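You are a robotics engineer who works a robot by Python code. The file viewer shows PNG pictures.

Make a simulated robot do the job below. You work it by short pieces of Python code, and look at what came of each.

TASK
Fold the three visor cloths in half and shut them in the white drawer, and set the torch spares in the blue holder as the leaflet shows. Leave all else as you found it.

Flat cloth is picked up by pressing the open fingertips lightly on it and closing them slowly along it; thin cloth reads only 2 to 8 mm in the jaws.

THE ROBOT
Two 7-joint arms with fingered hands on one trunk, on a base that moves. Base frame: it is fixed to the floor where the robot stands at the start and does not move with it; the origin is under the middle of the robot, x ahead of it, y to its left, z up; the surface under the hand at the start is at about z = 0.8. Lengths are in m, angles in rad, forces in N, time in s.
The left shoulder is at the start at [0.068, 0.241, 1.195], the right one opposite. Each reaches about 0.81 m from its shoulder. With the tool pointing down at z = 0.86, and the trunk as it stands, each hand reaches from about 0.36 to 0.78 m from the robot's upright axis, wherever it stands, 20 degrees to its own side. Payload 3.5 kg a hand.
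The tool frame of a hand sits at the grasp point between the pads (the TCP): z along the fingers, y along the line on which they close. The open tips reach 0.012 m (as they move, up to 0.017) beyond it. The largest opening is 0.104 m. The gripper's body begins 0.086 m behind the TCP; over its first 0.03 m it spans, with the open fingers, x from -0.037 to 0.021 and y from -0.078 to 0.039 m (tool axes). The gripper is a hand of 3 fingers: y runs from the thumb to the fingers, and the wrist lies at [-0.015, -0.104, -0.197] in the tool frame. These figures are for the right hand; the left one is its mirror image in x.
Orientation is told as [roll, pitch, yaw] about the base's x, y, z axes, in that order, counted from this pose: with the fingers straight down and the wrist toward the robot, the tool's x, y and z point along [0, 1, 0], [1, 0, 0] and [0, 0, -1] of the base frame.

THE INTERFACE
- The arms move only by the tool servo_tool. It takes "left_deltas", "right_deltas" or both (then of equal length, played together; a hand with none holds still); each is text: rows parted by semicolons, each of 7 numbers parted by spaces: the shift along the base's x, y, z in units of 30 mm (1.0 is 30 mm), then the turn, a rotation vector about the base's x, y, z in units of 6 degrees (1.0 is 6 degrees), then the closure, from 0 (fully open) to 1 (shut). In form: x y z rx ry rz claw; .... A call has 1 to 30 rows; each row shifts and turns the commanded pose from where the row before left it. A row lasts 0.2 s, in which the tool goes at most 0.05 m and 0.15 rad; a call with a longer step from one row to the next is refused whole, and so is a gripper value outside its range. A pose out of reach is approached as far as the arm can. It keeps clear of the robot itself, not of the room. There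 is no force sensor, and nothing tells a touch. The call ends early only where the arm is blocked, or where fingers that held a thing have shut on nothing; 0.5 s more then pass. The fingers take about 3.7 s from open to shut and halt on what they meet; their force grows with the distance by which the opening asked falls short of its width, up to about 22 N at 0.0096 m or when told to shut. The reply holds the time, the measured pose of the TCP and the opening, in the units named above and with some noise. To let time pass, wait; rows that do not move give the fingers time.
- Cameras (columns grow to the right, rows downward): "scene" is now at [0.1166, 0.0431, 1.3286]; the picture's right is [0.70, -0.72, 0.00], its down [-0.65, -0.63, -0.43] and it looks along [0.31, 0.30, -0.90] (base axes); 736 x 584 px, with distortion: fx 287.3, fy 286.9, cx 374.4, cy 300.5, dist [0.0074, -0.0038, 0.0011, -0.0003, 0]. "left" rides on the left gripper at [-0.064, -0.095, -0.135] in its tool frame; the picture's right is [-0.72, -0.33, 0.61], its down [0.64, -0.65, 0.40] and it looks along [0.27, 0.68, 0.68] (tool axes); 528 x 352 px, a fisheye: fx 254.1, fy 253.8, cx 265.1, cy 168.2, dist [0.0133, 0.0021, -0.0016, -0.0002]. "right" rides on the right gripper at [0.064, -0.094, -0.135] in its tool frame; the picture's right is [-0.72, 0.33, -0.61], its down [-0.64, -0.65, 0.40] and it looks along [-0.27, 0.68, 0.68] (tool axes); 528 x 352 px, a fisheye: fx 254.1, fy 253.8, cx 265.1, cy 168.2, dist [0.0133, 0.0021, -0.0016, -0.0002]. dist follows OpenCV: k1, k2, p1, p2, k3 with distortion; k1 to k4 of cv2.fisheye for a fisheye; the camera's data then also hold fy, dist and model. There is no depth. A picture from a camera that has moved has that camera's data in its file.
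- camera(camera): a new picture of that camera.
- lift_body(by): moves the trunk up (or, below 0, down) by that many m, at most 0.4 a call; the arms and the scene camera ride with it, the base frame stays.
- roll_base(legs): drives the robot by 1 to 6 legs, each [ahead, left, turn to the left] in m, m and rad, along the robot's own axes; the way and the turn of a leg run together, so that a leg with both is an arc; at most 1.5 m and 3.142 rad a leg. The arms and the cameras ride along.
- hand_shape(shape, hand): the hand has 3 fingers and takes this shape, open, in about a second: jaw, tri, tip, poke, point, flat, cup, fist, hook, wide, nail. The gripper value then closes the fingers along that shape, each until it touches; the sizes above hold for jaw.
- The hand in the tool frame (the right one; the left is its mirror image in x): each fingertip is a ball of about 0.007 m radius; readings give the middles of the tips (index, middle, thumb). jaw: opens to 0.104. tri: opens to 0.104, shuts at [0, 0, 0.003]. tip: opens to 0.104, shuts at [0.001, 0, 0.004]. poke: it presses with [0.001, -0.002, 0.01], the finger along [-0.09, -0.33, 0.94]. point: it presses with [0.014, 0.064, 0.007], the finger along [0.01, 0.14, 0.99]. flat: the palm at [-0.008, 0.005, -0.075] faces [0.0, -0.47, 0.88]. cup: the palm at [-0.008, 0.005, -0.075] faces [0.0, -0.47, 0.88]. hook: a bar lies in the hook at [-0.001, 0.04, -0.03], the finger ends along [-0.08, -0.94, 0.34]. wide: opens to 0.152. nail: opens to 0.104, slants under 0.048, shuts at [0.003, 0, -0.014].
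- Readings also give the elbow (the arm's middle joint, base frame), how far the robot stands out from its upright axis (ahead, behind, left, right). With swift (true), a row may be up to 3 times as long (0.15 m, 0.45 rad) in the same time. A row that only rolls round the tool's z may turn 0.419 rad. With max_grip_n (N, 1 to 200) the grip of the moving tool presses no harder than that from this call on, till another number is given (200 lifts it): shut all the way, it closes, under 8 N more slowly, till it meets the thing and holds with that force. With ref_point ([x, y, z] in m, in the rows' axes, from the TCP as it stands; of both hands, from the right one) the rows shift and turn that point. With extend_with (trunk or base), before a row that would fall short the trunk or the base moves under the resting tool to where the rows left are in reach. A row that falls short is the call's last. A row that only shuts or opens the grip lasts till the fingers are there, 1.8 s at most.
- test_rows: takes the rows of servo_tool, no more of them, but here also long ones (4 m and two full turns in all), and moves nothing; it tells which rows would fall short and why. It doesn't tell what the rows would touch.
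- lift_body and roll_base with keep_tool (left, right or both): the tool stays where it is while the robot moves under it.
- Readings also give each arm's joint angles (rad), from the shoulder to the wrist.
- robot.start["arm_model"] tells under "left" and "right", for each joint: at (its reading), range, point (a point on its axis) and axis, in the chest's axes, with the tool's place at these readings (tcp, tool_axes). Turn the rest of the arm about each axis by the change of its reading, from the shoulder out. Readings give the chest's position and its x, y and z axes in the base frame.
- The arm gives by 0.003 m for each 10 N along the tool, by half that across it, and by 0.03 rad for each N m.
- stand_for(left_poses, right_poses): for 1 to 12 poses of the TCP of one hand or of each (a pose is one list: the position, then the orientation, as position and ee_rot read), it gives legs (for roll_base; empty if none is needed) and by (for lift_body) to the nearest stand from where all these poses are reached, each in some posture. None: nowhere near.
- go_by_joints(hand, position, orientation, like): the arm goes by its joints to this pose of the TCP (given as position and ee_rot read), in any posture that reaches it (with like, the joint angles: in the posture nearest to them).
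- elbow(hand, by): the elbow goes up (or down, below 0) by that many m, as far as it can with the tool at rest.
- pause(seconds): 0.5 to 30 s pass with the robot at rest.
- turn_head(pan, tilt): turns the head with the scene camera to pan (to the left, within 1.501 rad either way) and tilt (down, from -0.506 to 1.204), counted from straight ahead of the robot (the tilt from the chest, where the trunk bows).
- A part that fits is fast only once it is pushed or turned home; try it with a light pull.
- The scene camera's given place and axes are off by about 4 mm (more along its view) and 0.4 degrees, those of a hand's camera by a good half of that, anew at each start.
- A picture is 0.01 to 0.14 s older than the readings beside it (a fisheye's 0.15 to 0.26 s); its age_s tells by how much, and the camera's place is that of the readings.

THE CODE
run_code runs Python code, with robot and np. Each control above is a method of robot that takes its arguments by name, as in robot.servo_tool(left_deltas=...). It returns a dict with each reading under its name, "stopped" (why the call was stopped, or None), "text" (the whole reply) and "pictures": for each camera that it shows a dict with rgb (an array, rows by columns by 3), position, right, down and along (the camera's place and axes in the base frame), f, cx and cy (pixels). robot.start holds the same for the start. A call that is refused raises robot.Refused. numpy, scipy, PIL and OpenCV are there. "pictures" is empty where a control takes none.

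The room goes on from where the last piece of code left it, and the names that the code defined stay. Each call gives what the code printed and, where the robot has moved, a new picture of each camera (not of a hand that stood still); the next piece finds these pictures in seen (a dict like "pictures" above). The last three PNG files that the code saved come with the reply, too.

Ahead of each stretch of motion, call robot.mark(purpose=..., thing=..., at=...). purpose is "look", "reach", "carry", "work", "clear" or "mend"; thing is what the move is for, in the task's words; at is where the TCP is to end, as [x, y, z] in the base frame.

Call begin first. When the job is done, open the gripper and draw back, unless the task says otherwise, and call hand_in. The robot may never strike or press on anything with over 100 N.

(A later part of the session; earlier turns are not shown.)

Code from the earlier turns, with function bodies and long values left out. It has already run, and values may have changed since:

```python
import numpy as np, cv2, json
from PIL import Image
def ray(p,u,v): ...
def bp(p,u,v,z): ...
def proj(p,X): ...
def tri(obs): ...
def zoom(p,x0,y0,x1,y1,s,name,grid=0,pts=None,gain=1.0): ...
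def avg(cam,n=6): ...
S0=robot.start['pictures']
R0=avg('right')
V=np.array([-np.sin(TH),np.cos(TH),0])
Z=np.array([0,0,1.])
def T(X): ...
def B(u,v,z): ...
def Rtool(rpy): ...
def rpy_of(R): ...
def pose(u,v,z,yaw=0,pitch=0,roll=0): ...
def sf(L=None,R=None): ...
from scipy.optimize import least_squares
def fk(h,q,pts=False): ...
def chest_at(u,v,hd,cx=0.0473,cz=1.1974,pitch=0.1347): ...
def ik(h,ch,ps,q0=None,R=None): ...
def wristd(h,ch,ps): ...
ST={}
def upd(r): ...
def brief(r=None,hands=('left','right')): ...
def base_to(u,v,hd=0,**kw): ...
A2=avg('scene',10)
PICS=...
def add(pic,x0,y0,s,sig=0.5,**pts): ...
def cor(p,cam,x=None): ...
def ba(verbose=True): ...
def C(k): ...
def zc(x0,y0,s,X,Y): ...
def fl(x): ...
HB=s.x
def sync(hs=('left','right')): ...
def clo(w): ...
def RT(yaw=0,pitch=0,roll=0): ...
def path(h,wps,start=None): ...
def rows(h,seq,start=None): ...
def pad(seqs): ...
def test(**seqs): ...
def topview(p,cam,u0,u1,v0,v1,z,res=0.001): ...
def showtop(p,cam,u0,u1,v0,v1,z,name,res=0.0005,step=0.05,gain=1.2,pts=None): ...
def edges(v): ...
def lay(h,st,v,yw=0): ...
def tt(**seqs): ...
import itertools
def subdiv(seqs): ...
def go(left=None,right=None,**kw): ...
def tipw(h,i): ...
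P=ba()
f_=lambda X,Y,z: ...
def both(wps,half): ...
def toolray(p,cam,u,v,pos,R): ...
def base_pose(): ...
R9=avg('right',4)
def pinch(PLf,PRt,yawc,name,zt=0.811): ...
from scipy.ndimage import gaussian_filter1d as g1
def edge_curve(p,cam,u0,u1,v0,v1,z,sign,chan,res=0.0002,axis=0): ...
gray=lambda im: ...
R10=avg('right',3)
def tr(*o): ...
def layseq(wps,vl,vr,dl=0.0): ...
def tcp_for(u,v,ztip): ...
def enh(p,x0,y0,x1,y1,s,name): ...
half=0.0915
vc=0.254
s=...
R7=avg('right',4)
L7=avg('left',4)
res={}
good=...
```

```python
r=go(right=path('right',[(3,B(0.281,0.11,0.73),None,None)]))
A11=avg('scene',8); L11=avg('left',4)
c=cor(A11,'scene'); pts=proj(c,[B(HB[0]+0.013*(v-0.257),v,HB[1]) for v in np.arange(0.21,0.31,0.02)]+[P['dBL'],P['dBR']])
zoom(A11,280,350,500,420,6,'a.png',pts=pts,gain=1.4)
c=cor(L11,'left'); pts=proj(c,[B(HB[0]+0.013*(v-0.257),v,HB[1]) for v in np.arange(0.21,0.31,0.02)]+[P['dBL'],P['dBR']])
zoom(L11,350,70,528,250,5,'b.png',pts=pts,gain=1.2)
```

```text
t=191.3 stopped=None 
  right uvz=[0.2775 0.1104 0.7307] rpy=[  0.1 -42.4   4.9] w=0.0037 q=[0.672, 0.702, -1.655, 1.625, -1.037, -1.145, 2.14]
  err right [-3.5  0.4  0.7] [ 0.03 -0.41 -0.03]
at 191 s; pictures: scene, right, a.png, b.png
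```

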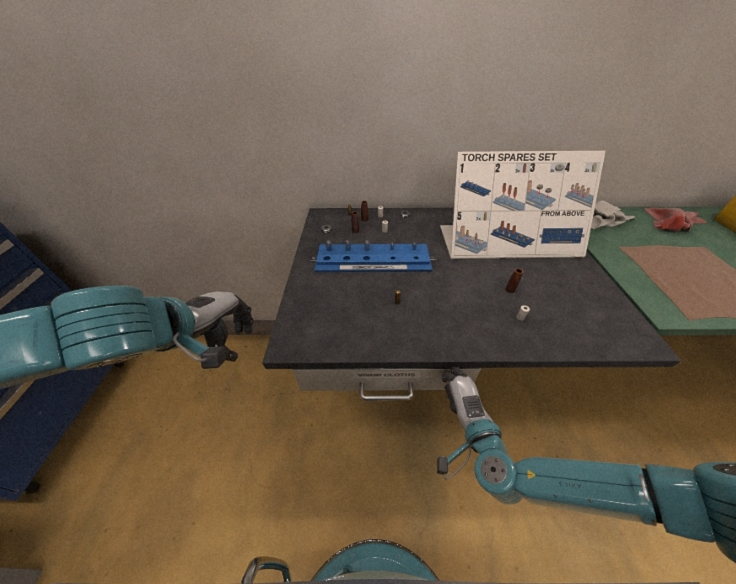

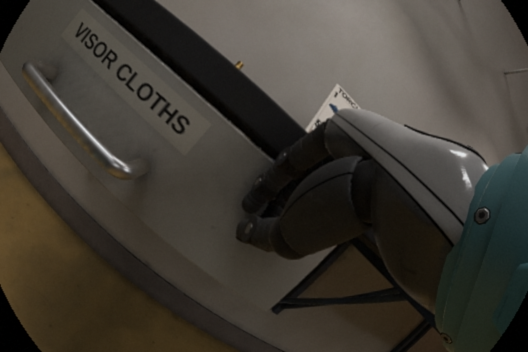

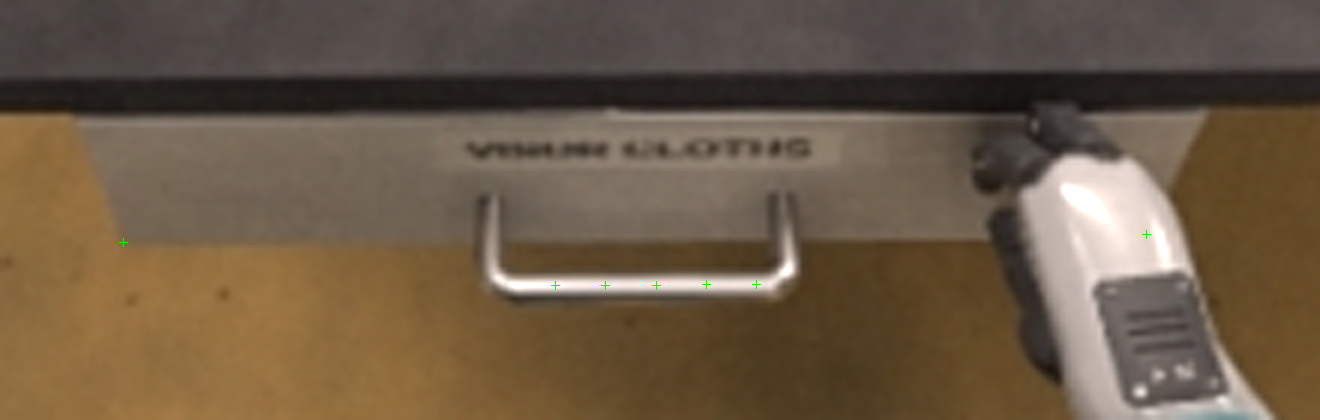

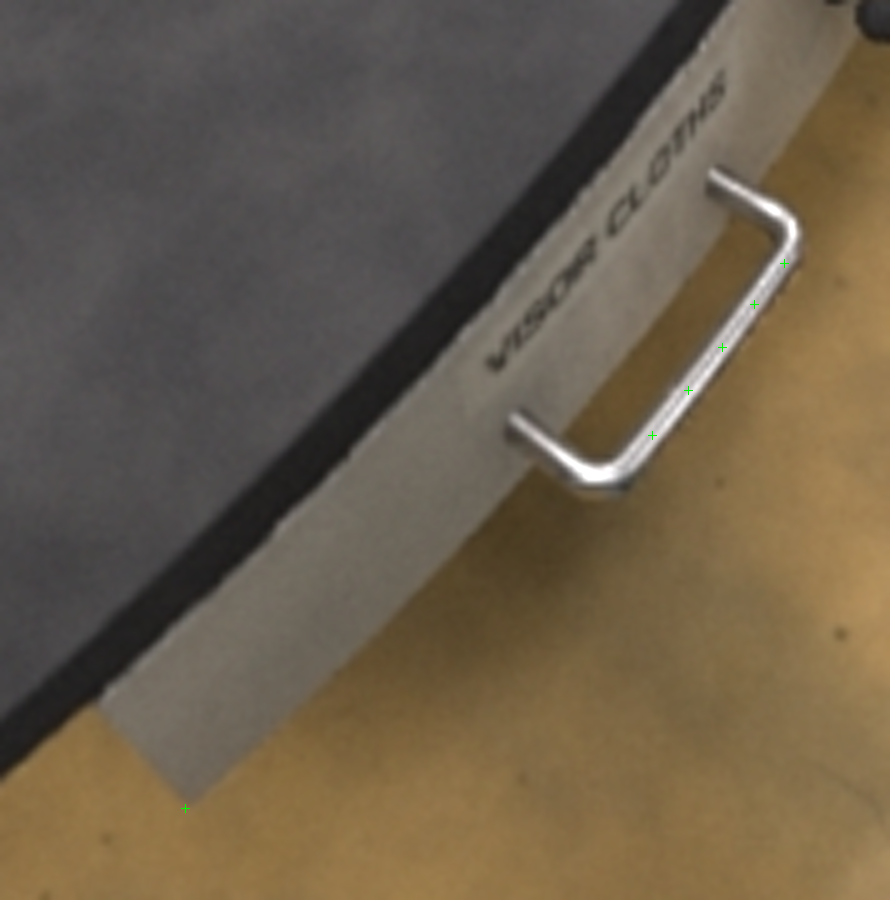

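```python
robot.mark(purpose="clear", thing="white drawer", at=list(B(0.2,0.02,0.95)))
sR=path('right',[(3,B(0.235,0.10,0.745),RT(5,-38),None),(5,B(0.195,0.05,0.85),RT(8,-22),clo(0.025)),(5,B(0.22,0.02,0.95),RT(8,-8),clo(0.04))])
t=tt(right=sR); print(t)
if 'every' in t: r=go(right=sR)
A12=avg('scene',12)
zoom(A12,305,195,445,280,9,'a.png',grid=10,gain=1.4)
zoom(R0,130,0,310,130,7,'b.png',grid=10,gain=1.6)
c=cor(A12,'scene')
print('wall',[T(bp(c,u,v,0)) for u,v in[(200,335),(150,335)]],[T(bp(cor(A2,'scene'),u,v,0)) for u,v in[(205,331.5),(150,331)]])
```

```text
every row is in reach
t=194.4 stopped=None 
  right uvz=[0.2199 0.0203 0.9499] rpy=[ 0.1 -8.   8. ] w=0.0384 q=[1.272, 1.395, -1.407, 2.485, 0.606, -1.063, 1.168]
  err right [-0.1  0.3 -0.1] [ 0.11 -0.03  0.  ]
wall [array([0.9979, 1.2955, 0.    ]), array([1.0042, 1.5882, 0.    ])] [array([1.002 , 1.1546, 0.    ]), array([1.0077, 1.4819, 0.    ])]
at 194 s; pictures: scene, right, a.png, b.png
```

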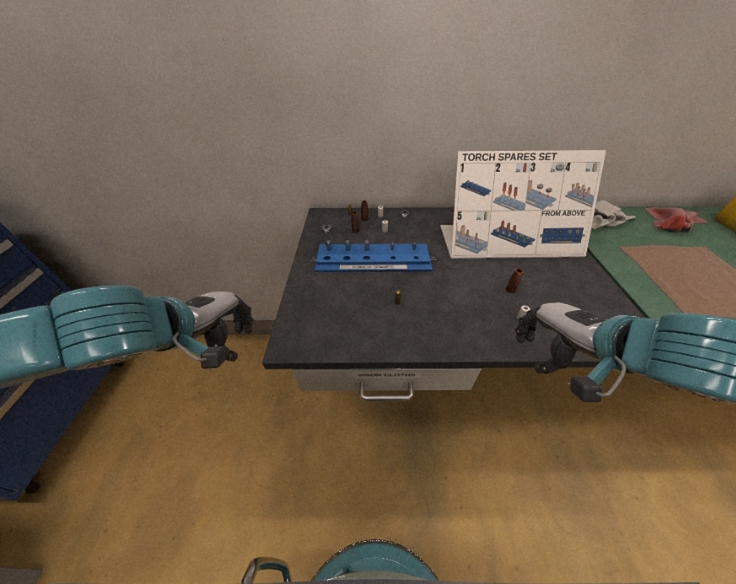

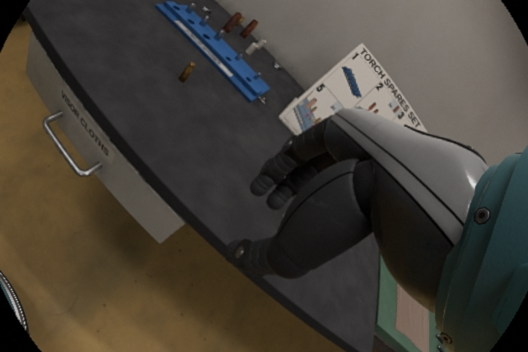

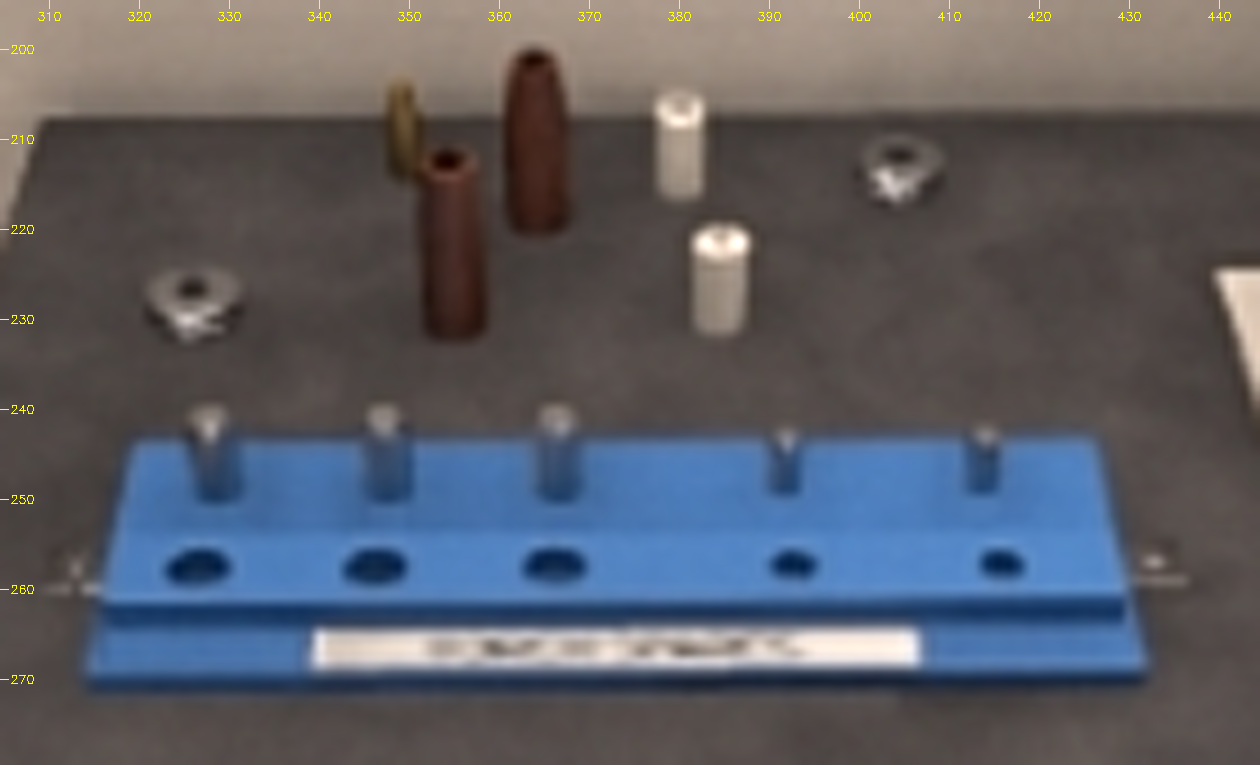

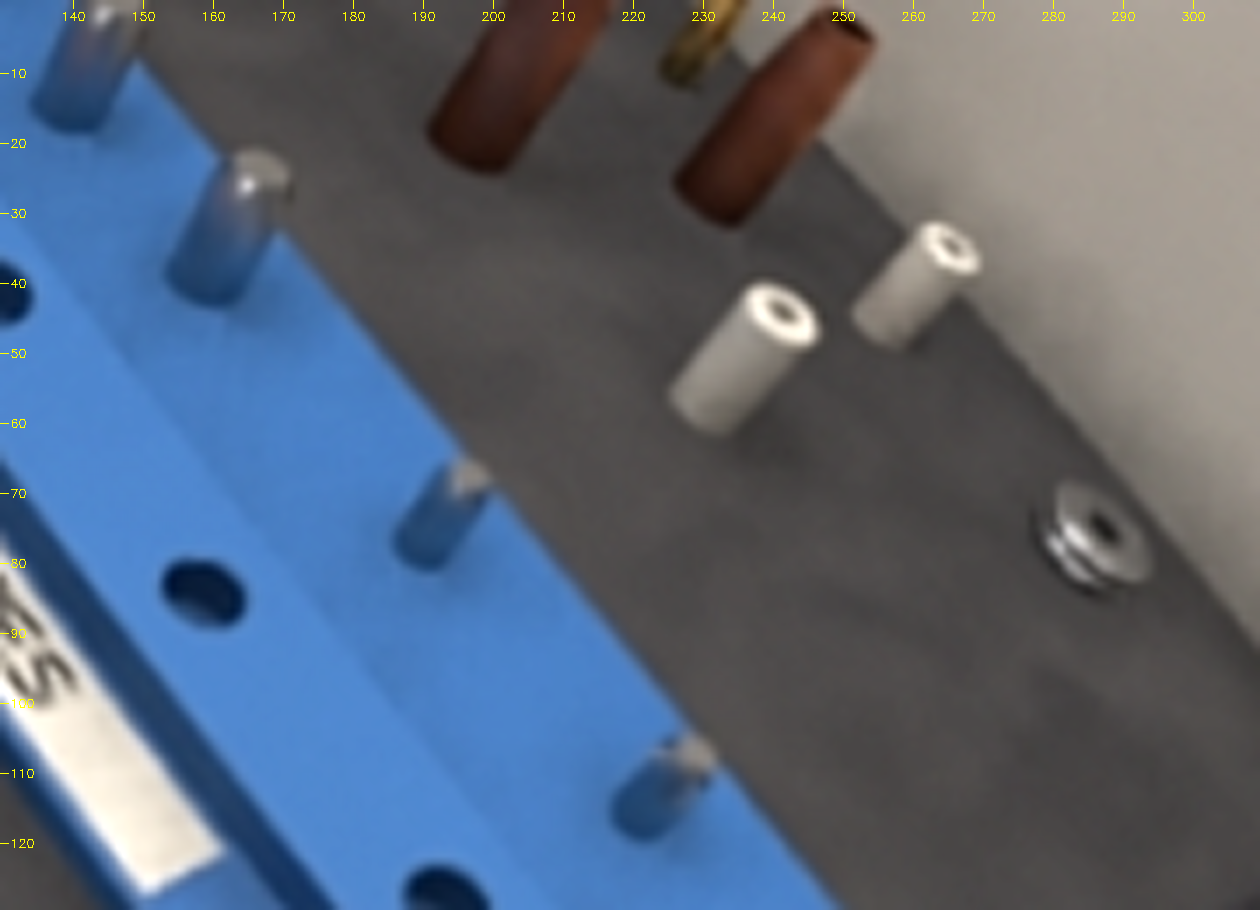

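```python
PICS['A12']=('scene',A12)
add('A12',305,195,9,n1t=(448,160),n2t=(535,60),w1t=(722,241),w2t=(680,106),r1t=(194,288),r2t=(901,155),t1t=(402,88),p1t=(208,416),p2t=(383,416),p3t=(559,414),p4t=(787,437),p5t=(986,436),h1=(198,567),h2=(376,566),h3=(555,565),h4=(793,565),h5=(1002,564),hFR=(1098,437),labL=(311,668),labR=(921,667))
add('R0',130,0,7,n2t=(853,24),w1t=(782,313),w2t=(949,248),r2t=(1103,529),p3t=(260,170),p4t=(472,476),p5t=(694,755))
add('A',240,190,6,n1t=(499,179),n2t=(606,104),w1t=(705,263),w2t=(731,150),r1t=(336,243),r2t=(899,207),t1t=(535,106),p1t=(260,357),p2t=(381,375),p3t=(504,394),p4t=(673,435),t2t=(508,822))
add('S',340,90,3,n1t=(678,165),n2t=(774,152),w1t=(754,278),w2t=(823,220),r1t=(556,157),r2t=(899,310),t1t=(726,134),p1t=(481,198),p2t=(533,242),p3t=(589,288),p4t=(661,364),p5t=(735,425),t2t=(441,494),n3t=(934,843),w3t=(751,944))
add('A',430,300,4,n3t=(189,117),w3t=(154,324))
add('R0',0,0,2.5,t2t=(51,352)); add('R2',0,0,2.5,t2t=(421,187),w3t=(839,675))
P=ba()
```

```text
scene [-0.25  0.18  0.25] [-1.6  2.3 -7.4] sd [0.11 0.08 0.09] [1.  1.4 1.2]
left [-0.22 -0.05 -0.2 ] [-1.2  1.1 -0.5] sd [0.15 0.13 0.13] [0.9 0.9 1. ]
right [-0.    0.14  0.15] [-0.6  0.3  3. ] sd [0.11 0.13 0.1 ] [0.8 0.7 1. ]
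rms 0.4447619306019288 []
bFL [0.581  0.1804 0.8019] [1.1 0.7 1. ]
bFR [ 0.5652 -0.0692  0.8021] [1.  1.  1.1]
bNL [0.3282 0.1989 0.8019] [0.8 0.7 1.1]
bNR [ 0.3125 -0.0507  0.802 ] [0.9 0.9 1.1]
dBL [0.3035 0.4764 0.6595] [1.9 1.2 2.6]
dBR [0.2969 0.0352 0.6632] [1.1 1.  2.3]
dTR [0.2937 0.0363 0.7692] [1.8 1.2 4.5]
gNL [ 0.3183 -0.114   0.8022] [0.9 1.  1.1]
h1 [0.6484 0.4224 0.822 ] [2.6 1.1 1.9]
h2 [0.6482 0.363  0.8216] [1.7 1.  1.5]
h3 [0.6472 0.3026 0.8217] [1.8 1.  1.6]
h4 [0.6465 0.2228 0.8216] [1.9 0.9 1.8]
h5 [0.645  0.1522 0.8224] [1.9 0.8 1.7]
hFR [0.7337 0.1067 0.8101] [2.7 1.  1.9]
hNRb [0.6073 0.108  0.8008] [1.6 0.7 1.6]
lBL [0.6645 0.0393 0.8038] [2.  1.1 1.8]
lTL [0.8157 0.0384 1.0659] [2.6 1.4 1.2]
lTR [ 0.8127 -0.3819  1.0666] [3.1 3.2 1.7]
labL [0.6112 0.3834 0.8095] [1.7 1.2 1.8]
labR [0.613  0.182  0.8073] [1.7 0.8 1.8]
li [0.493  0.1474 0.8457] [0.8 0.7 0.8]
lm [0.4938 0.1638 0.8455] [0.8 0.8 0.8]
n1t [0.8298 0.3418 0.8705] [6.  1.4 3.8]
n2t [0.9063 0.3099 0.871 ] [4.5 1.3 2.4]
n3t [ 0.5175 -0.0966  0.8751] [ 8.7  5.8 11.2]
p1t [0.7114 0.4231 0.8384] [4.8 1.7 3.6]
p2t [0.7103 0.3623 0.8385] [4.8 1.4 3.7]
p3t [0.7064 0.3007 0.8414] [2.6 1.2 2.1]
p4t [0.7073 0.2213 0.8309] [3.3 1.  2.7]
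p5t [0.706  0.1516 0.8307] [4.4 1.  3.7]
pFL [0.5758 0.495  0.802 ] [1.7 1.1 1.1]
pFR [0.5772 0.2446 0.8018] [1.2 0.8 1.1]
pNL [0.322  0.4955 0.8019] [1.6 1.  1.1]
pNR [0.3241 0.2451 0.8019] [0.8 0.7 1.1]
r1t [0.8373 0.4437 0.8126] [6.4 1.8 4.3]
r2t [0.9352 0.1596 0.8116] [6.5 1.5 4. ]
ri [ 0.4799 -0.0282  0.8454] [0.7 0.8 0.8]
rm [ 0.4786 -0.0447  0.8449] [0.7 0.8 0.8]
t1t [0.9475 0.366  0.8383] [7.7 1.5 4.5]
t2t [0.4785 0.2206 0.8408] [1.  0.7 1.3]
tFL [1.0017 0.5287 0.7976] [5.5 1.8 3. ]
w1t [0.8302 0.2392 0.8356] [4.5 1.1 2.9]
w2t [0.9334 0.252  0.8348] [5.5 1.3 3.1]
w3t [ 0.4203 -0.0891  0.8359] [1.2 1.3 1.8]
at 194 s; pictures: none, as the robot has not moved
```

```python
PART=dict(n1=(0.829,0.342),n2=(0.906,0.310),n3=(0.520,-0.098),w1=(0.831,0.239),w2=(0.933,0.252),w3=(0.421,-0.089),r1=(0.838,0.444),r2=(0.934,0.160),t1=(0.944,0.366),t2=(0.479,0.221))
SEAT=dict(p1=(0.709,0.423),p2=(0.708,0.362),p3=(0.7075,0.301),p4=(0.7065,0.2215),p5=(0.7055,0.1515),h1=(0.6484,0.4224),h2=(0.648,0.363),h3=(0.6472,0.3026),h4=(0.6465,0.2228),h5=(0.645,0.1522))
GZ=dict(n=0.85,w=0.83,r=0.813,t=0.83,p=0.89,h=0.86)
for bu,bv,hd in [(0.13,0.21,-45),(0.13,0.18,-35),(0.14,0.15,-30),(0.13,0.24,-55)]:
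    ch=chest_at(bu,bv,hd); print((bu,bv,hd),'shoulder',T(ch[0]+ch[1]@np.array([0.02,0.2405,0])))
    print('   ',{k:[wristd('left',ch,pose(*p,GZ[k[0]],y)) for y in(-10,-30,-50)] for k,p in {**PART,**SEAT}.items() if k in('n2','n3','w3','r1','r2','t1','t2','p1','p5','h1','h5')})
sf([pose(0.944,0.366,0.83,-25),pose(0.934,0.16,0.813,-25),pose(0.838,0.444,0.813,-25),pose(0.648,0.42,0.86,-25),pose(0.645,0.15,0.86,-25),pose(0.708,0.42,0.92,-25)])
```

```text
(0.13, 0.21, -45) shoulder [0.3475 0.3326 1.1947]
    {'n2': [np.float64(0.482), np.float64(0.5), np.float64(0.529)], 'n3': [np.float64(0.43), np.float64(0.404), np.float64(0.39)], 'w3': [np.float64(0.424), np.float64(0.394), np.float64(0.373)], 'r1': [np.float64(0.456), np.float64(0.481), np.float64(0.514)], 'r2': [np.float64(0.539), np.float64(0.547), np.float64(0.568)], 't1': [np.float64(0.528), np.float64(0.549), np.float64(0.58)], 't2': [np.float64(0.188), np.float64(0.181), np.float64(0.186)], 'p1': [np.float64(0.309), np.float64(0.337), np.float64(0.371)], 'p5': [np.float64(0.317), np.float64(0.318), np.float64(0.334)], 'h1': [np.float64(0.273), np.float64(0.301), np.float64(0.334)], 'h5': [np.float64(0.283), np.float64(0.28), np.float64(0.293)]}
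(0.13, 0.18, -35) shoulder [0.3229 0.3385 1.1947]
    {'n2': [np.float64(0.505), np.float64(0.523), np.float64(0.551)], 'n3': [np.float64(0.441), np.float64(0.416), np.float64(0.403)], 'w3': [np.float64(0.429), np.float64(0.4), np.float64(0.38)], 'r1': [np.float64(0.475), np.float64(0.5), np.float64(0.532)], 'r2': [np.float64(0.563), np.float64(0.571), np.float64(0.592)], 't1': [np.float64(0.551), np.float64(0.572), np.float64(0.602)], 't2': [np.float64(0.196), np.float64(0.19), np.float64(0.198)], 'p1': [np.float64(0.328), np.float64(0.355), np.float64(0.389)], 'p5': [np.float64(0.34), np.float64(0.341), np.float64(0.358)], 'h1': [np.float64(0.289), np.float64(0.316), np.float64(0.349)], 'h5': [np.float64(0.303), np.float64(0.302), np.float64(0.315)]}
(0.14, 0.15, -30) shoulder [0.3184 0.3247 1.1947]
    {'n2': [np.float64(0.51), np.float64(0.529), np.float64(0.557)], 'n3': [np.float64(0.429), np.float64(0.405), np.float64(0.393)], 'w3': [np.float64(0.416), np.float64(0.387), np.float64(0.368)], 'r1': [np.float64(0.483), np.float64(0.509), np.float64(0.541)], 'r2': [np.float64(0.564), np.float64(0.573), np.float64(0.595)], 't1': [np.float64(0.557), np.float64(0.578), np.float64(0.609)], 't2': [np.float64(0.192), np.float64(0.189), np.float64(0.199)], 'p1': [np.float64(0.337), np.float64(0.365), np.float64(0.399)], 'p5': [np.float64(0.337), np.float64(0.341), np.float64(0.359)], 'h1': [np.float64(0.298), np.float64(0.327), np.float64(0.36)], 'h5': [np.float64(0.3), np.float64(0.3), np.float64(0.315)]}
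(0.13, 0.24, -55) shoulder [0.3655 0.323  1.1947]
    {'n2': [np.float64(0.465), np.float64(0.484), np.float64(0.513)], 'n3': [np.float64(0.419), np.float64(0.392), np.float64(0.376)], 'w3': [np.float64(0.417), np.float64(0.386), np.float64(0.364)], 'r1': [np.float64(0.443), np.float64(0.47), np.float64(0.502)], 'r2': [np.float64(0.52), np.float64(0.529), np.float64(0.55)], 't1': [np.float64(0.513), np.float64(0.535), np.float64(0.565)], 't2': [np.float64(0.182), np.float64(0.175), np.float64(0.178)], 'p1': [np.float64(0.298), np.float64(0.327), np.float64(0.361)], 'p5': [np.float64(0.298), np.float64(0.299), np.float64(0.315)], 'h1': [np.float64(0.265), np.float64(0.293), np.float64(0.326)], 'h5': [np.float64(0.265), np.float64(0.263), np.float64(0.275)]}
legs: [[0.3, 0.0, 0.0], [0.0, 0.0, -1.047]]
by: 0.0
at 194 s; pictures: scene
```

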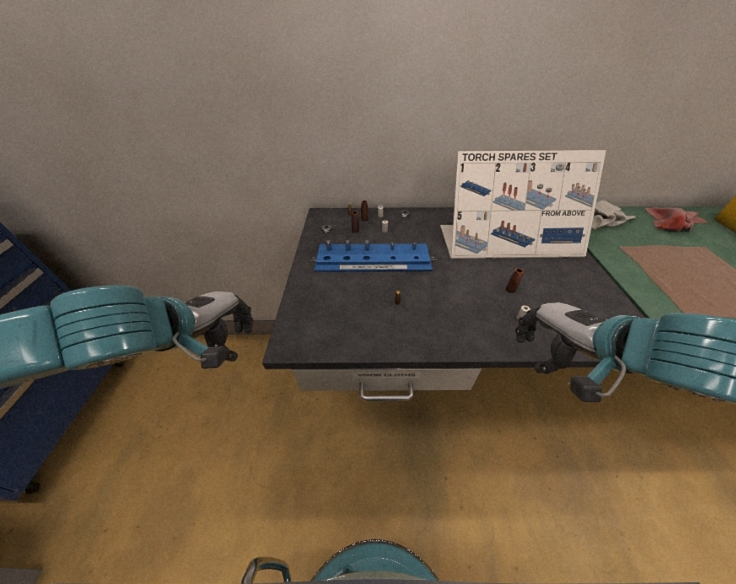

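```python
robot.mark(purpose="reach", thing="torch spares: nozzle", at=list(B(0.52,-0.098,0.845)))
r=base_to(0.112,0.235,-50); sync(); brief()
r=upd(robot.turn_head(pan=0.62,tilt=0.8)); print(r['stands out'],T(r['left_elbow']),T(r['chest position']))
```

```text
base [0.1071 0.2376 0.    ] -50.05 None
t=197.4 stopped=None 
  left uvz=[0.5704 0.049  0.9499] rpy=[ -0.1  -5.2 -54.4] w=0.0398 q=[1.269, 1.185, -1.335, 2.407, 0.651, -1.281, 1.23]
  right uvz=[ 0.1719 -0.2534  0.9497] rpy=[  0.1  -8.1 -41.4] w=0.0384 q=[1.272, 1.395, -1.407, 2.485, 0.602, -1.063, 1.169]
[0.5, 0.24, 0.57, 0.6] [0.6227 0.4143 1.143 ] [0.1361 0.2023 1.198 ]
at 199 s; pictures: scene, right, left
```

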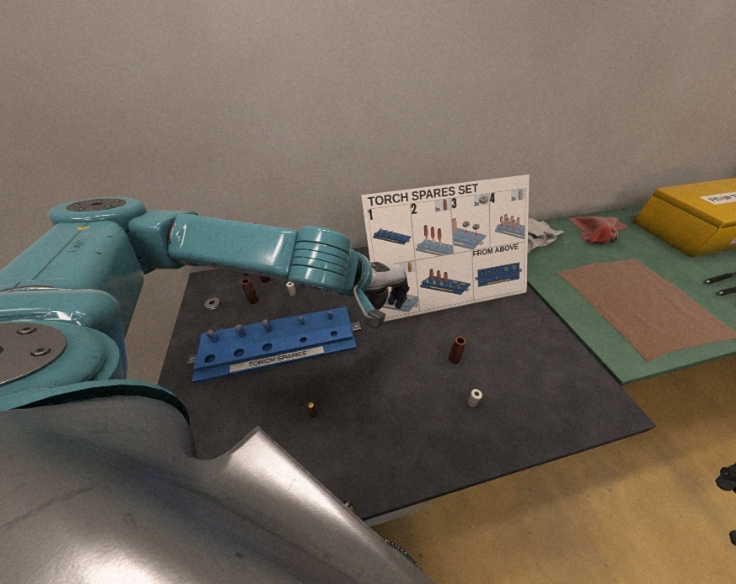

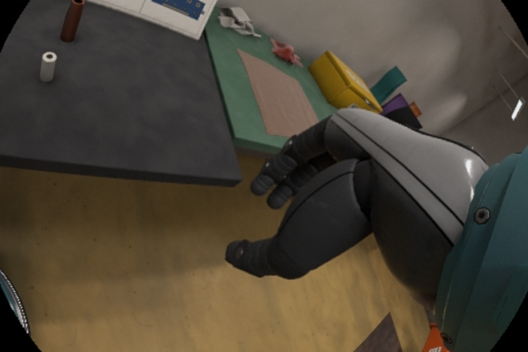

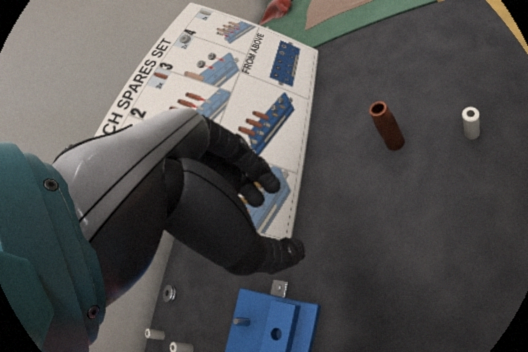

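```python
from scipy.ndimage import map_coordinates
def frame(a):
    a=a/np.linalg.norm(a); e1=np.cross([0,1.,0],a); e1/=np.linalg.norm(e1); return e1,np.cross(a,e1),a
def side(C,c,a,z0,r0,z1,r1,n=8):
    e1,e2,a=frame(a); out=[]; s=(r1-r0)/(z1-z0)
    for t in np.linspace(0.12,0.88,n):
        z=z0+t*(z1-z0); r=r0+t*(r1-r0); o=c+z*a; D=C-o; d1,d2,da=D@e1,D@e2,D@a
        rho=np.hypot(d1,d2); ph=np.arctan2(d2,d1); k=np.clip((r+s*da)/rho,-1,1)
        for sg in(1,-1):
            f=ph+sg*np.arccos(k); e=np.cos(f)*e1+np.sin(f)*e2; out.append((o+r*e,a+s*e))
    return out
def rim(C,c,a,z,r,part='all',n=20):
    e1,e2,a=frame(a); o=c+z*a; D=C-o; ph=np.arctan2(D@e2,D@e1)
    fs={'all':np.linspace(-np.pi,np.pi,n,endpoint=False),'near':np.linspace(-1.3,1.3,n//2+1),'far':np.pi+np.linspace(-1.3,1.3,n//2+1)}[part]+ph
    return [(o+r*(np.cos(f)*e1+np.sin(f)*e2),-np.sin(f)*e1+np.cos(f)*e2) for f in fs]
def pn(c,pts):
    X=np.array([p[0] for p in pts]); Tn=np.array([p[1] for p in pts])
    uv=proj(c,X); t=proj(c,X+1e-4*Tn)-uv; t/=np.linalg.norm(t,axis=1)[:,None]; return uv,np.c_[-t[:,1],t[:,0]]
def meas(im,uv,nr,w):
    s=np.arange(-w-1,w+1.01,0.125); t=np.c_[nr[:,1],-nr[:,0]]; prof=0
    for k in(-0.6,0,0.6):
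        Q=uv[:,None,:]+s[None,:,None]*nr[:,None,:]+k*t[:,None,:]
        prof=prof+np.stack([map_coordinates(im[...,ch],[Q[...,1],Q[...,0]],order=3,prefilter=False,mode='nearest') for ch in range(3)],-1)/3
    g=np.linalg.norm(g1(prof,2,axis=1,order=1),axis=2)*8
    gw=g*np.exp(-0.5*(s/(w*1.1))**2); gw[:,np.abs(s)>w]=0
    k=gw.argmax(1); off=np.zeros(len(uv)); st=np.zeros(len(uv))
    for i,kk in enumerate(k):
        while 1<kk<len(s)-2 and (g[i,kk+1]>g[i,kk] or g[i,kk-1]>g[i,kk]): kk+= 1 if g[i,kk+1]>g[i,kk] else -1
        a,b,c_=g[i,kk-1:kk+2]; den=a-2*b+c_; off[i]=s[kk]+(0.125*0.5*(a-c_)/den if den<0 else 0); st[i]=b if abs(s[kk])<=w+0.3 else 0
    return off,st
from scipy.ndimage import spline_filter
def prep(p):
    if 'spl' not in p: p['spl']=np.stack([spline_filter(p['rgb'][...,k].astype(float),3) for k in range(3)],-1)
    return p['spl']
def fit(views,model,x0,prior=None,ws=(3,2,1.2,1.0),thr=4,name=None,keep=None,verbose=True,zs=9):
    """views: [(pic,cam)], model(x,C,i)->pts"""
    x=np.array(x0,float); cs=[cor(p,cam) for p,cam in views]
    for w in ws:
        M=[]
        for i,((p,cam),c) in enumerate(zip(views,cs)):
            uv,nr=pn(c,model(x,c['position'],i)); off,st=meas(prep(p),uv,nr,w)
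            H,W=p['rgb'].shape[:2]; ok=(st>thr)&(uv[:,0]>3)&(uv[:,0]<W-4)&(uv[:,1]>3)&(uv[:,1]<H-4)
            if keep is not None: ok&=keep(i,uv)
            M.append((uv+off[:,None]*nr,nr,ok*np.clip(st/15,0.4,1)))
        def f(x):
            r=[((proj(c,np.array([q[0] for q in model(x,c['position'],i)]))-m[0])*m[1]).sum(1)*m[2]/0.3 for i,(c,m) in enumerate(zip(cs,M))]
            return np.concatenate(r+([np.atleast_1d(prior(x))] if prior else []))
        s=least_squares(f,x,loss='cauchy',f_scale=1.5 if w<1.5 else 4,x_scale=0.001,max_nfev=20); x=s.x
    n=sum(int((m[2]>0).sum()) for m in M); tot=sum(len(m[2]) for m in M); r=s.fun[:tot]*0.3; r=r[np.concatenate([m[2] for m in M])>0]
    sd=np.sqrt(np.diag(np.linalg.pinv(s.jac.T@s.jac)))
    if verbose: print('fit',(x*1000).round(2),'sd',(sd*1000).round(2),'n %d/%d med|r| %.2f px'%(n,tot,np.median(np.abs(r))))
    if name:
        tiles=[]
        for i,((p,cam),c,m) in enumerate(zip(views,cs,M)):
            uv,_=pn(c,model(x,c['position'],i)); H,W=p['rgb'].shape[:2]
            lo=np.floor(uv.min(0)-10).astype(int); hi=np.ceil(uv.max(0)+10).astype(int); lo=np.maximum(lo,0); hi=np.minimum(hi,[W,H])
            if (hi-lo).min()<4: continue
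            z=min(12,640/max(hi-lo)) if len(views)>1 else min(12,1000/max(hi-lo)); im=np.clip(cv2.resize(p['rgb'][lo[1]:hi[1],lo[0]:hi[0]].astype(np.float32)*1.5,None,fx=z,fy=z,interpolation=cv2.INTER_CUBIC),0,255).astype(np.uint8).copy()
            for q,k in zip(uv,m[2]): cv2.circle(im,tuple(int(round(v)) for v in (q-lo+0.5)*z-0.5),2,(0,255,0) if k>0 else (255,0,0),-1)
            tiles.append(im)
        Hh=max(t.shape[0] for t in tiles); Image.fromarray(np.concatenate([np.pad(t,((0,Hh-t.shape[0]),(0,4),(0,0))) for t in tiles],1)).save(name)
    return x
ZT=0.800
A13=avg('scene',12); L13=avg('left',12); R13=avg('right',12)
def noz(C,c,a,r=0.011,H=0.072,rt=0.0085,hz=0.05,rb=0.0062):
    return side(C,c,a,0,r,hz,r,12)+side(C,c,a,hz,r,H,rt,5)+rim(C,c,a,0,r,'near')+rim(C,c,a,H,rt,'far')+rim(C,c,a,H,rb,'all',14)
V13=[(L13,'left'),(R13,'right'),(A13,'scene'),(R10 if False else R9,'right')]
xn=fit(V13,lambda x,C,i:noz(C,B(x[0],x[1],x[2]),Z,*x[3:]),[0.52,-0.098,ZT,0.011,0.072,0.0085,0.05,0.0062],prior=lambda x:[(x[6]-0.05)/0.004],name='a.png')
def wh(C,c,a,r=0.009,H=0.035,rb=0.004):
    return side(C,c,a,0,r,H,r,10)+rim(C,c,a,0,r,'near')+rim(C,c,a,H,r,'all')+rim(C,c,a,H,rb,'all',12)
xw=fit(V13,lambda x,C,i:wh(C,B(x[0],x[1],x[2]),Z,*x[3:]),[0.421,-0.089,ZT,0.009,0.035,0.004],name='b.png')
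```

```text
fit [523.18 -98.43 799.84  12.64  70.07   7.17  55.28   7.32] sd [0.07 0.07 0.17 0.06 0.22 0.17 0.65 0.11] n 231/280 med|r| 0.15 px
fit [421.76 -89.64 800.9    9.89  34.45   4.51] sd [0.06 0.06 0.17 0.04 0.2  0.11] n 249/252 med|r| 0.18 px
at 199 s; pictures: b.png
```

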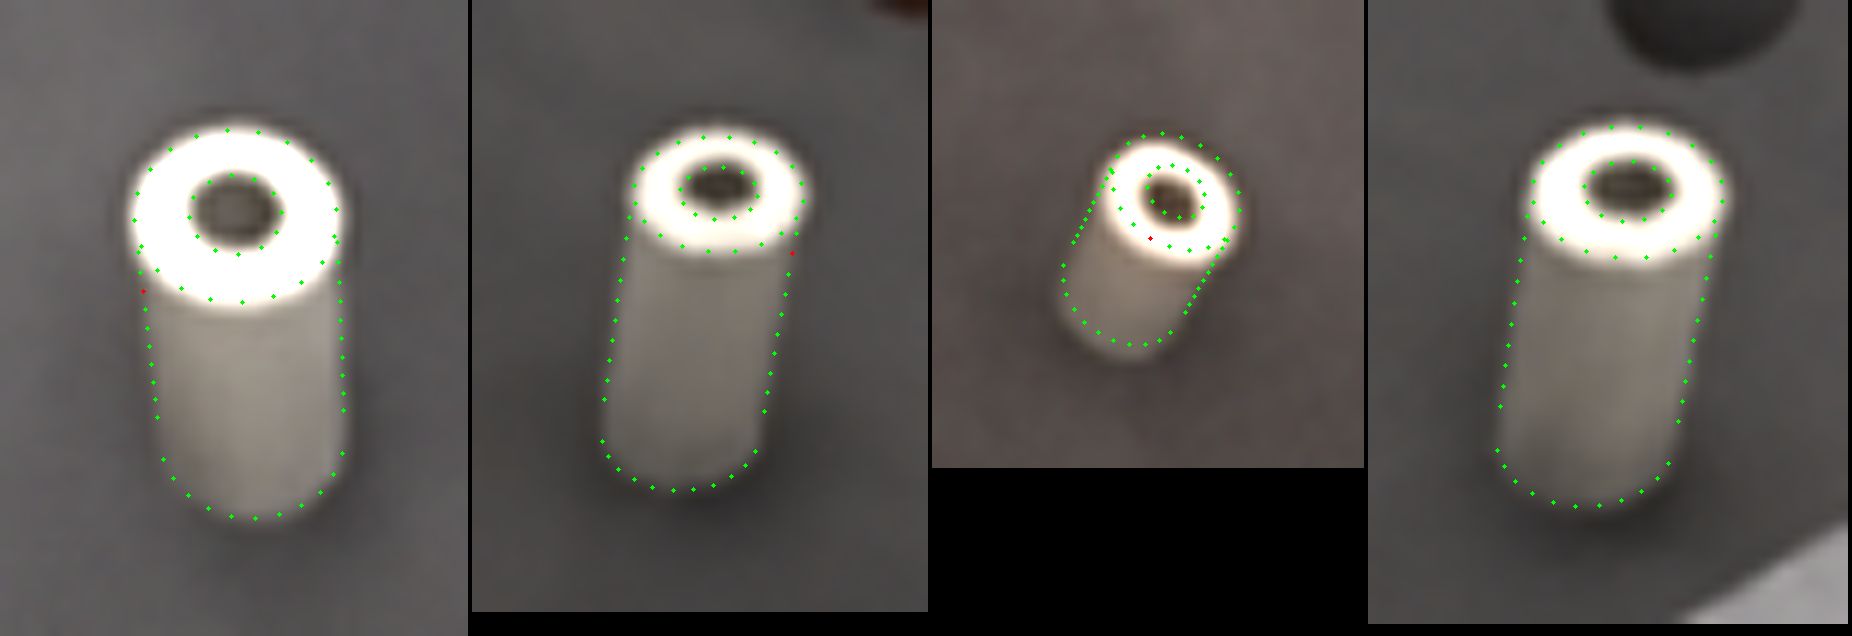

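```python
V3=[(L13,'left'),(R13,'right'),(R9,'right')]
xn=fit(V3,lambda x,C,i:noz(C,B(x[0],x[1],x[2]),Z,*x[3:]),[0.5232,-0.0984,ZT,0.0125,0.070,0.0097,0.05,0.0073],ws=(1,1,0.8),prior=lambda x:[(x[6]-0.05)/0.004],name='n.png')
zoom(L13,205,270,335,352,9,'h.png',gain=1.4,grid=10)
```

```text
fit [523.19 -98.52 799.88  12.62  70.26  10.24  45.45   7.36] sd [0.06 0.06 0.17 0.06 0.23 0.16 1.85 0.12] n 165/210 med|r| 0.12 px
at 199 s; pictures: n.png, h.png
```

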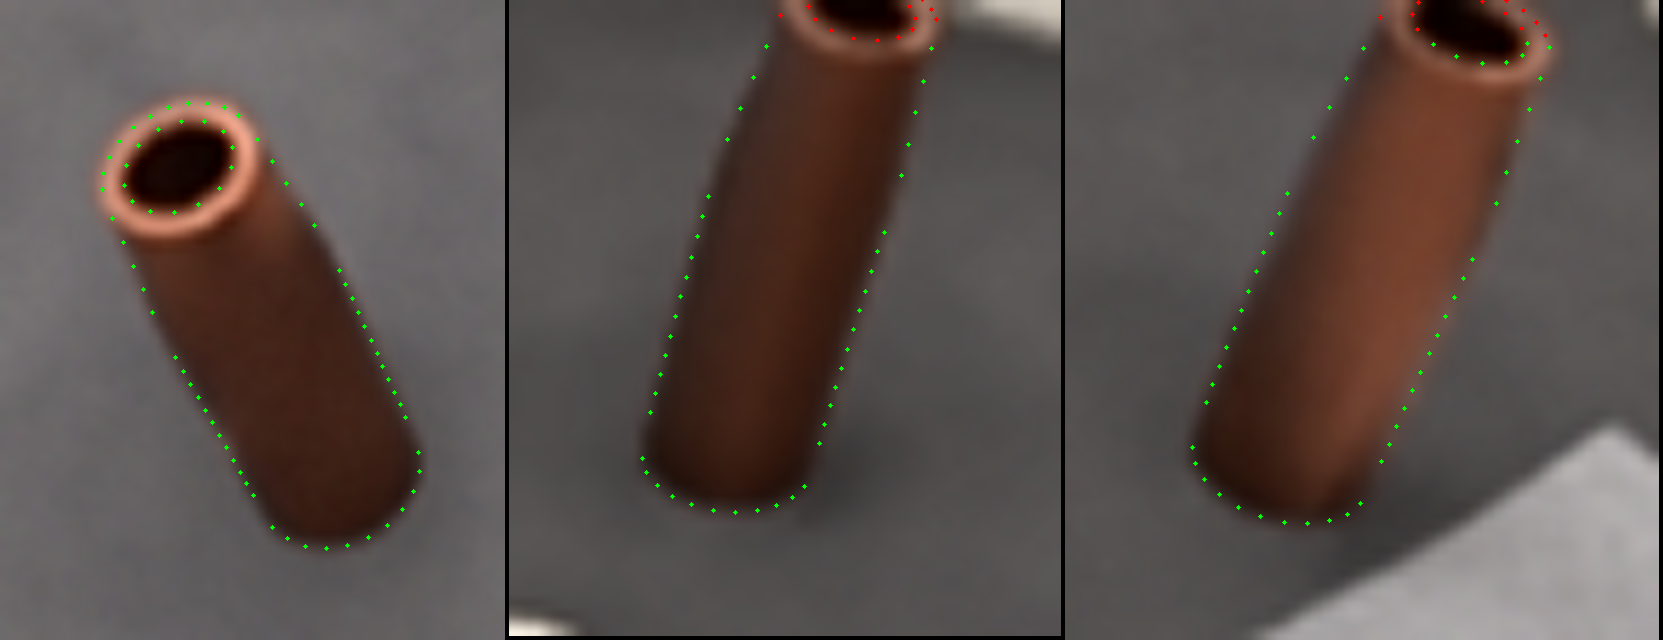

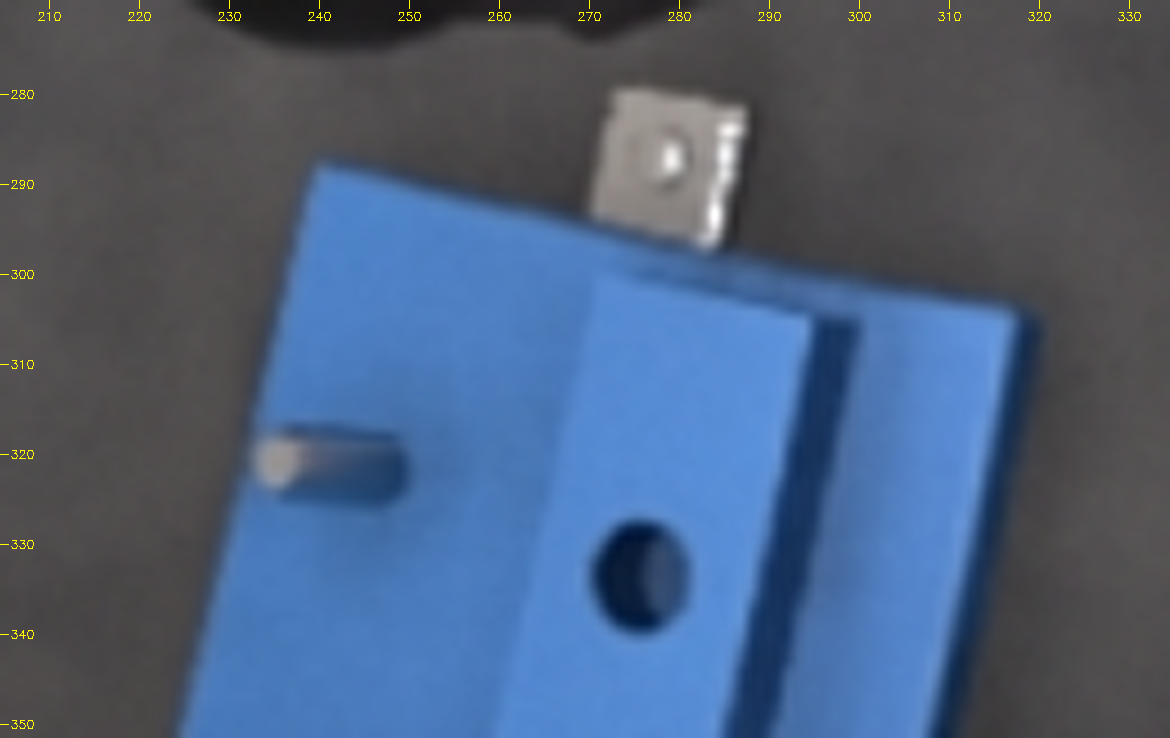

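```python
NZ=dict(r=0.0126,H=0.070,rt=0.0102,hz=0.046,rb=0.0074)
def tcp_at(u,v,z,R,off=(0.0022,0.001)): return B(u,v,z)-R[:,0]*off[0]-R[:,1]*off[1]
def hand_pose(n=4,h='left'):
    # mean measured pose
    return np.array(ST[h+'_position']),Rtool(ST[h+'_ee_rot'])
def tool_from_pic(p,cam='left'):
    # tool pose implied by the picture's told camera pose
    Mc=np.stack([p['right'],p['down'],p['along']],1); u_,_,vt=np.linalg.svd(Mc); Mc=u_@vt
    R=Mc@CAMT[cam][1].T; return np.array(p['position'])-R@CAMT[cam][0],R
CAMT={}
for cam in('left','right'):
    p=S0[cam]; R=Rtool(robot.start[cam+'_ee_rot']); Mc=np.stack([p['right'],p['down'],p['along']],1); u_,_,vt=np.linalg.svd(Mc)
    CAMT[cam]=(R.T@(p['position']-np.array(robot.start[cam+'_position'])),R.T@(u_@vt))
def avg(cam,n=6):
    ps=[robot.camera(camera=cam)['pictures'][cam] for i in range(n)]
    p=dict(ps[-1]); p['rgb']=np.mean([q['rgb'].astype(np.float32) for q in ps],0).round().astype(np.uint8)
    for k in('position','right','down','along'): p[k]=np.mean([q[k] for q in ps],0)
    p['spread']=np.std([q['position'] for q in ps],0)
    return p
Rn=RT(-60); G=tcp_at(0.5232,-0.0985,0.843,Rn)
sL=path('left',[(6,G+0.062*Z+0.008*V,Rn,clo(0.044)),(2,G+0.035*Z,None,None),(4,G,None,None)])
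t=tt(left=sL); print(t)
if 'every' in t:
    robot.mark(purpose="reach", thing="torch spares: nozzle", at=list(G))
    r=go(left=sL)
    L14=avg('left',6); print(L14['spread'],T(tool_from_pic(L14)[0]))
    def nozlow(C,c,a,z1=0.022): return side(C,c,a,0,NZ['r'],z1,NZ['r'],8)+rim(C,c,a,0,NZ['r'],'near',28)
    x=fit([(L14,'left')],lambda x,C,i:nozlow(C,B(x[0],x[1],ZT),Z),[0.5232,-0.0985],name='n.png')
```

```text
every row is in reach
t=201.4 stopped=None 
  left uvz=[ 0.5207 -0.0986  0.8431] rpy=[  0.1   0.  -60. ] w=0.0437 q=[1.211, 0.592, -1.463, 1.812, 0.543, -1.208, 1.173]
  err left [-0.1  0.1  0.1] [ 0.03 -0.11 -0.02]
[0. 0. 0.] [ 0.5218 -0.0982  0.8431]
fit [520.96 -96.79] sd [0.1 0.1] n 28/31 med|r| 0.14 px
at 201 s; pictures: scene, left, n.png
```

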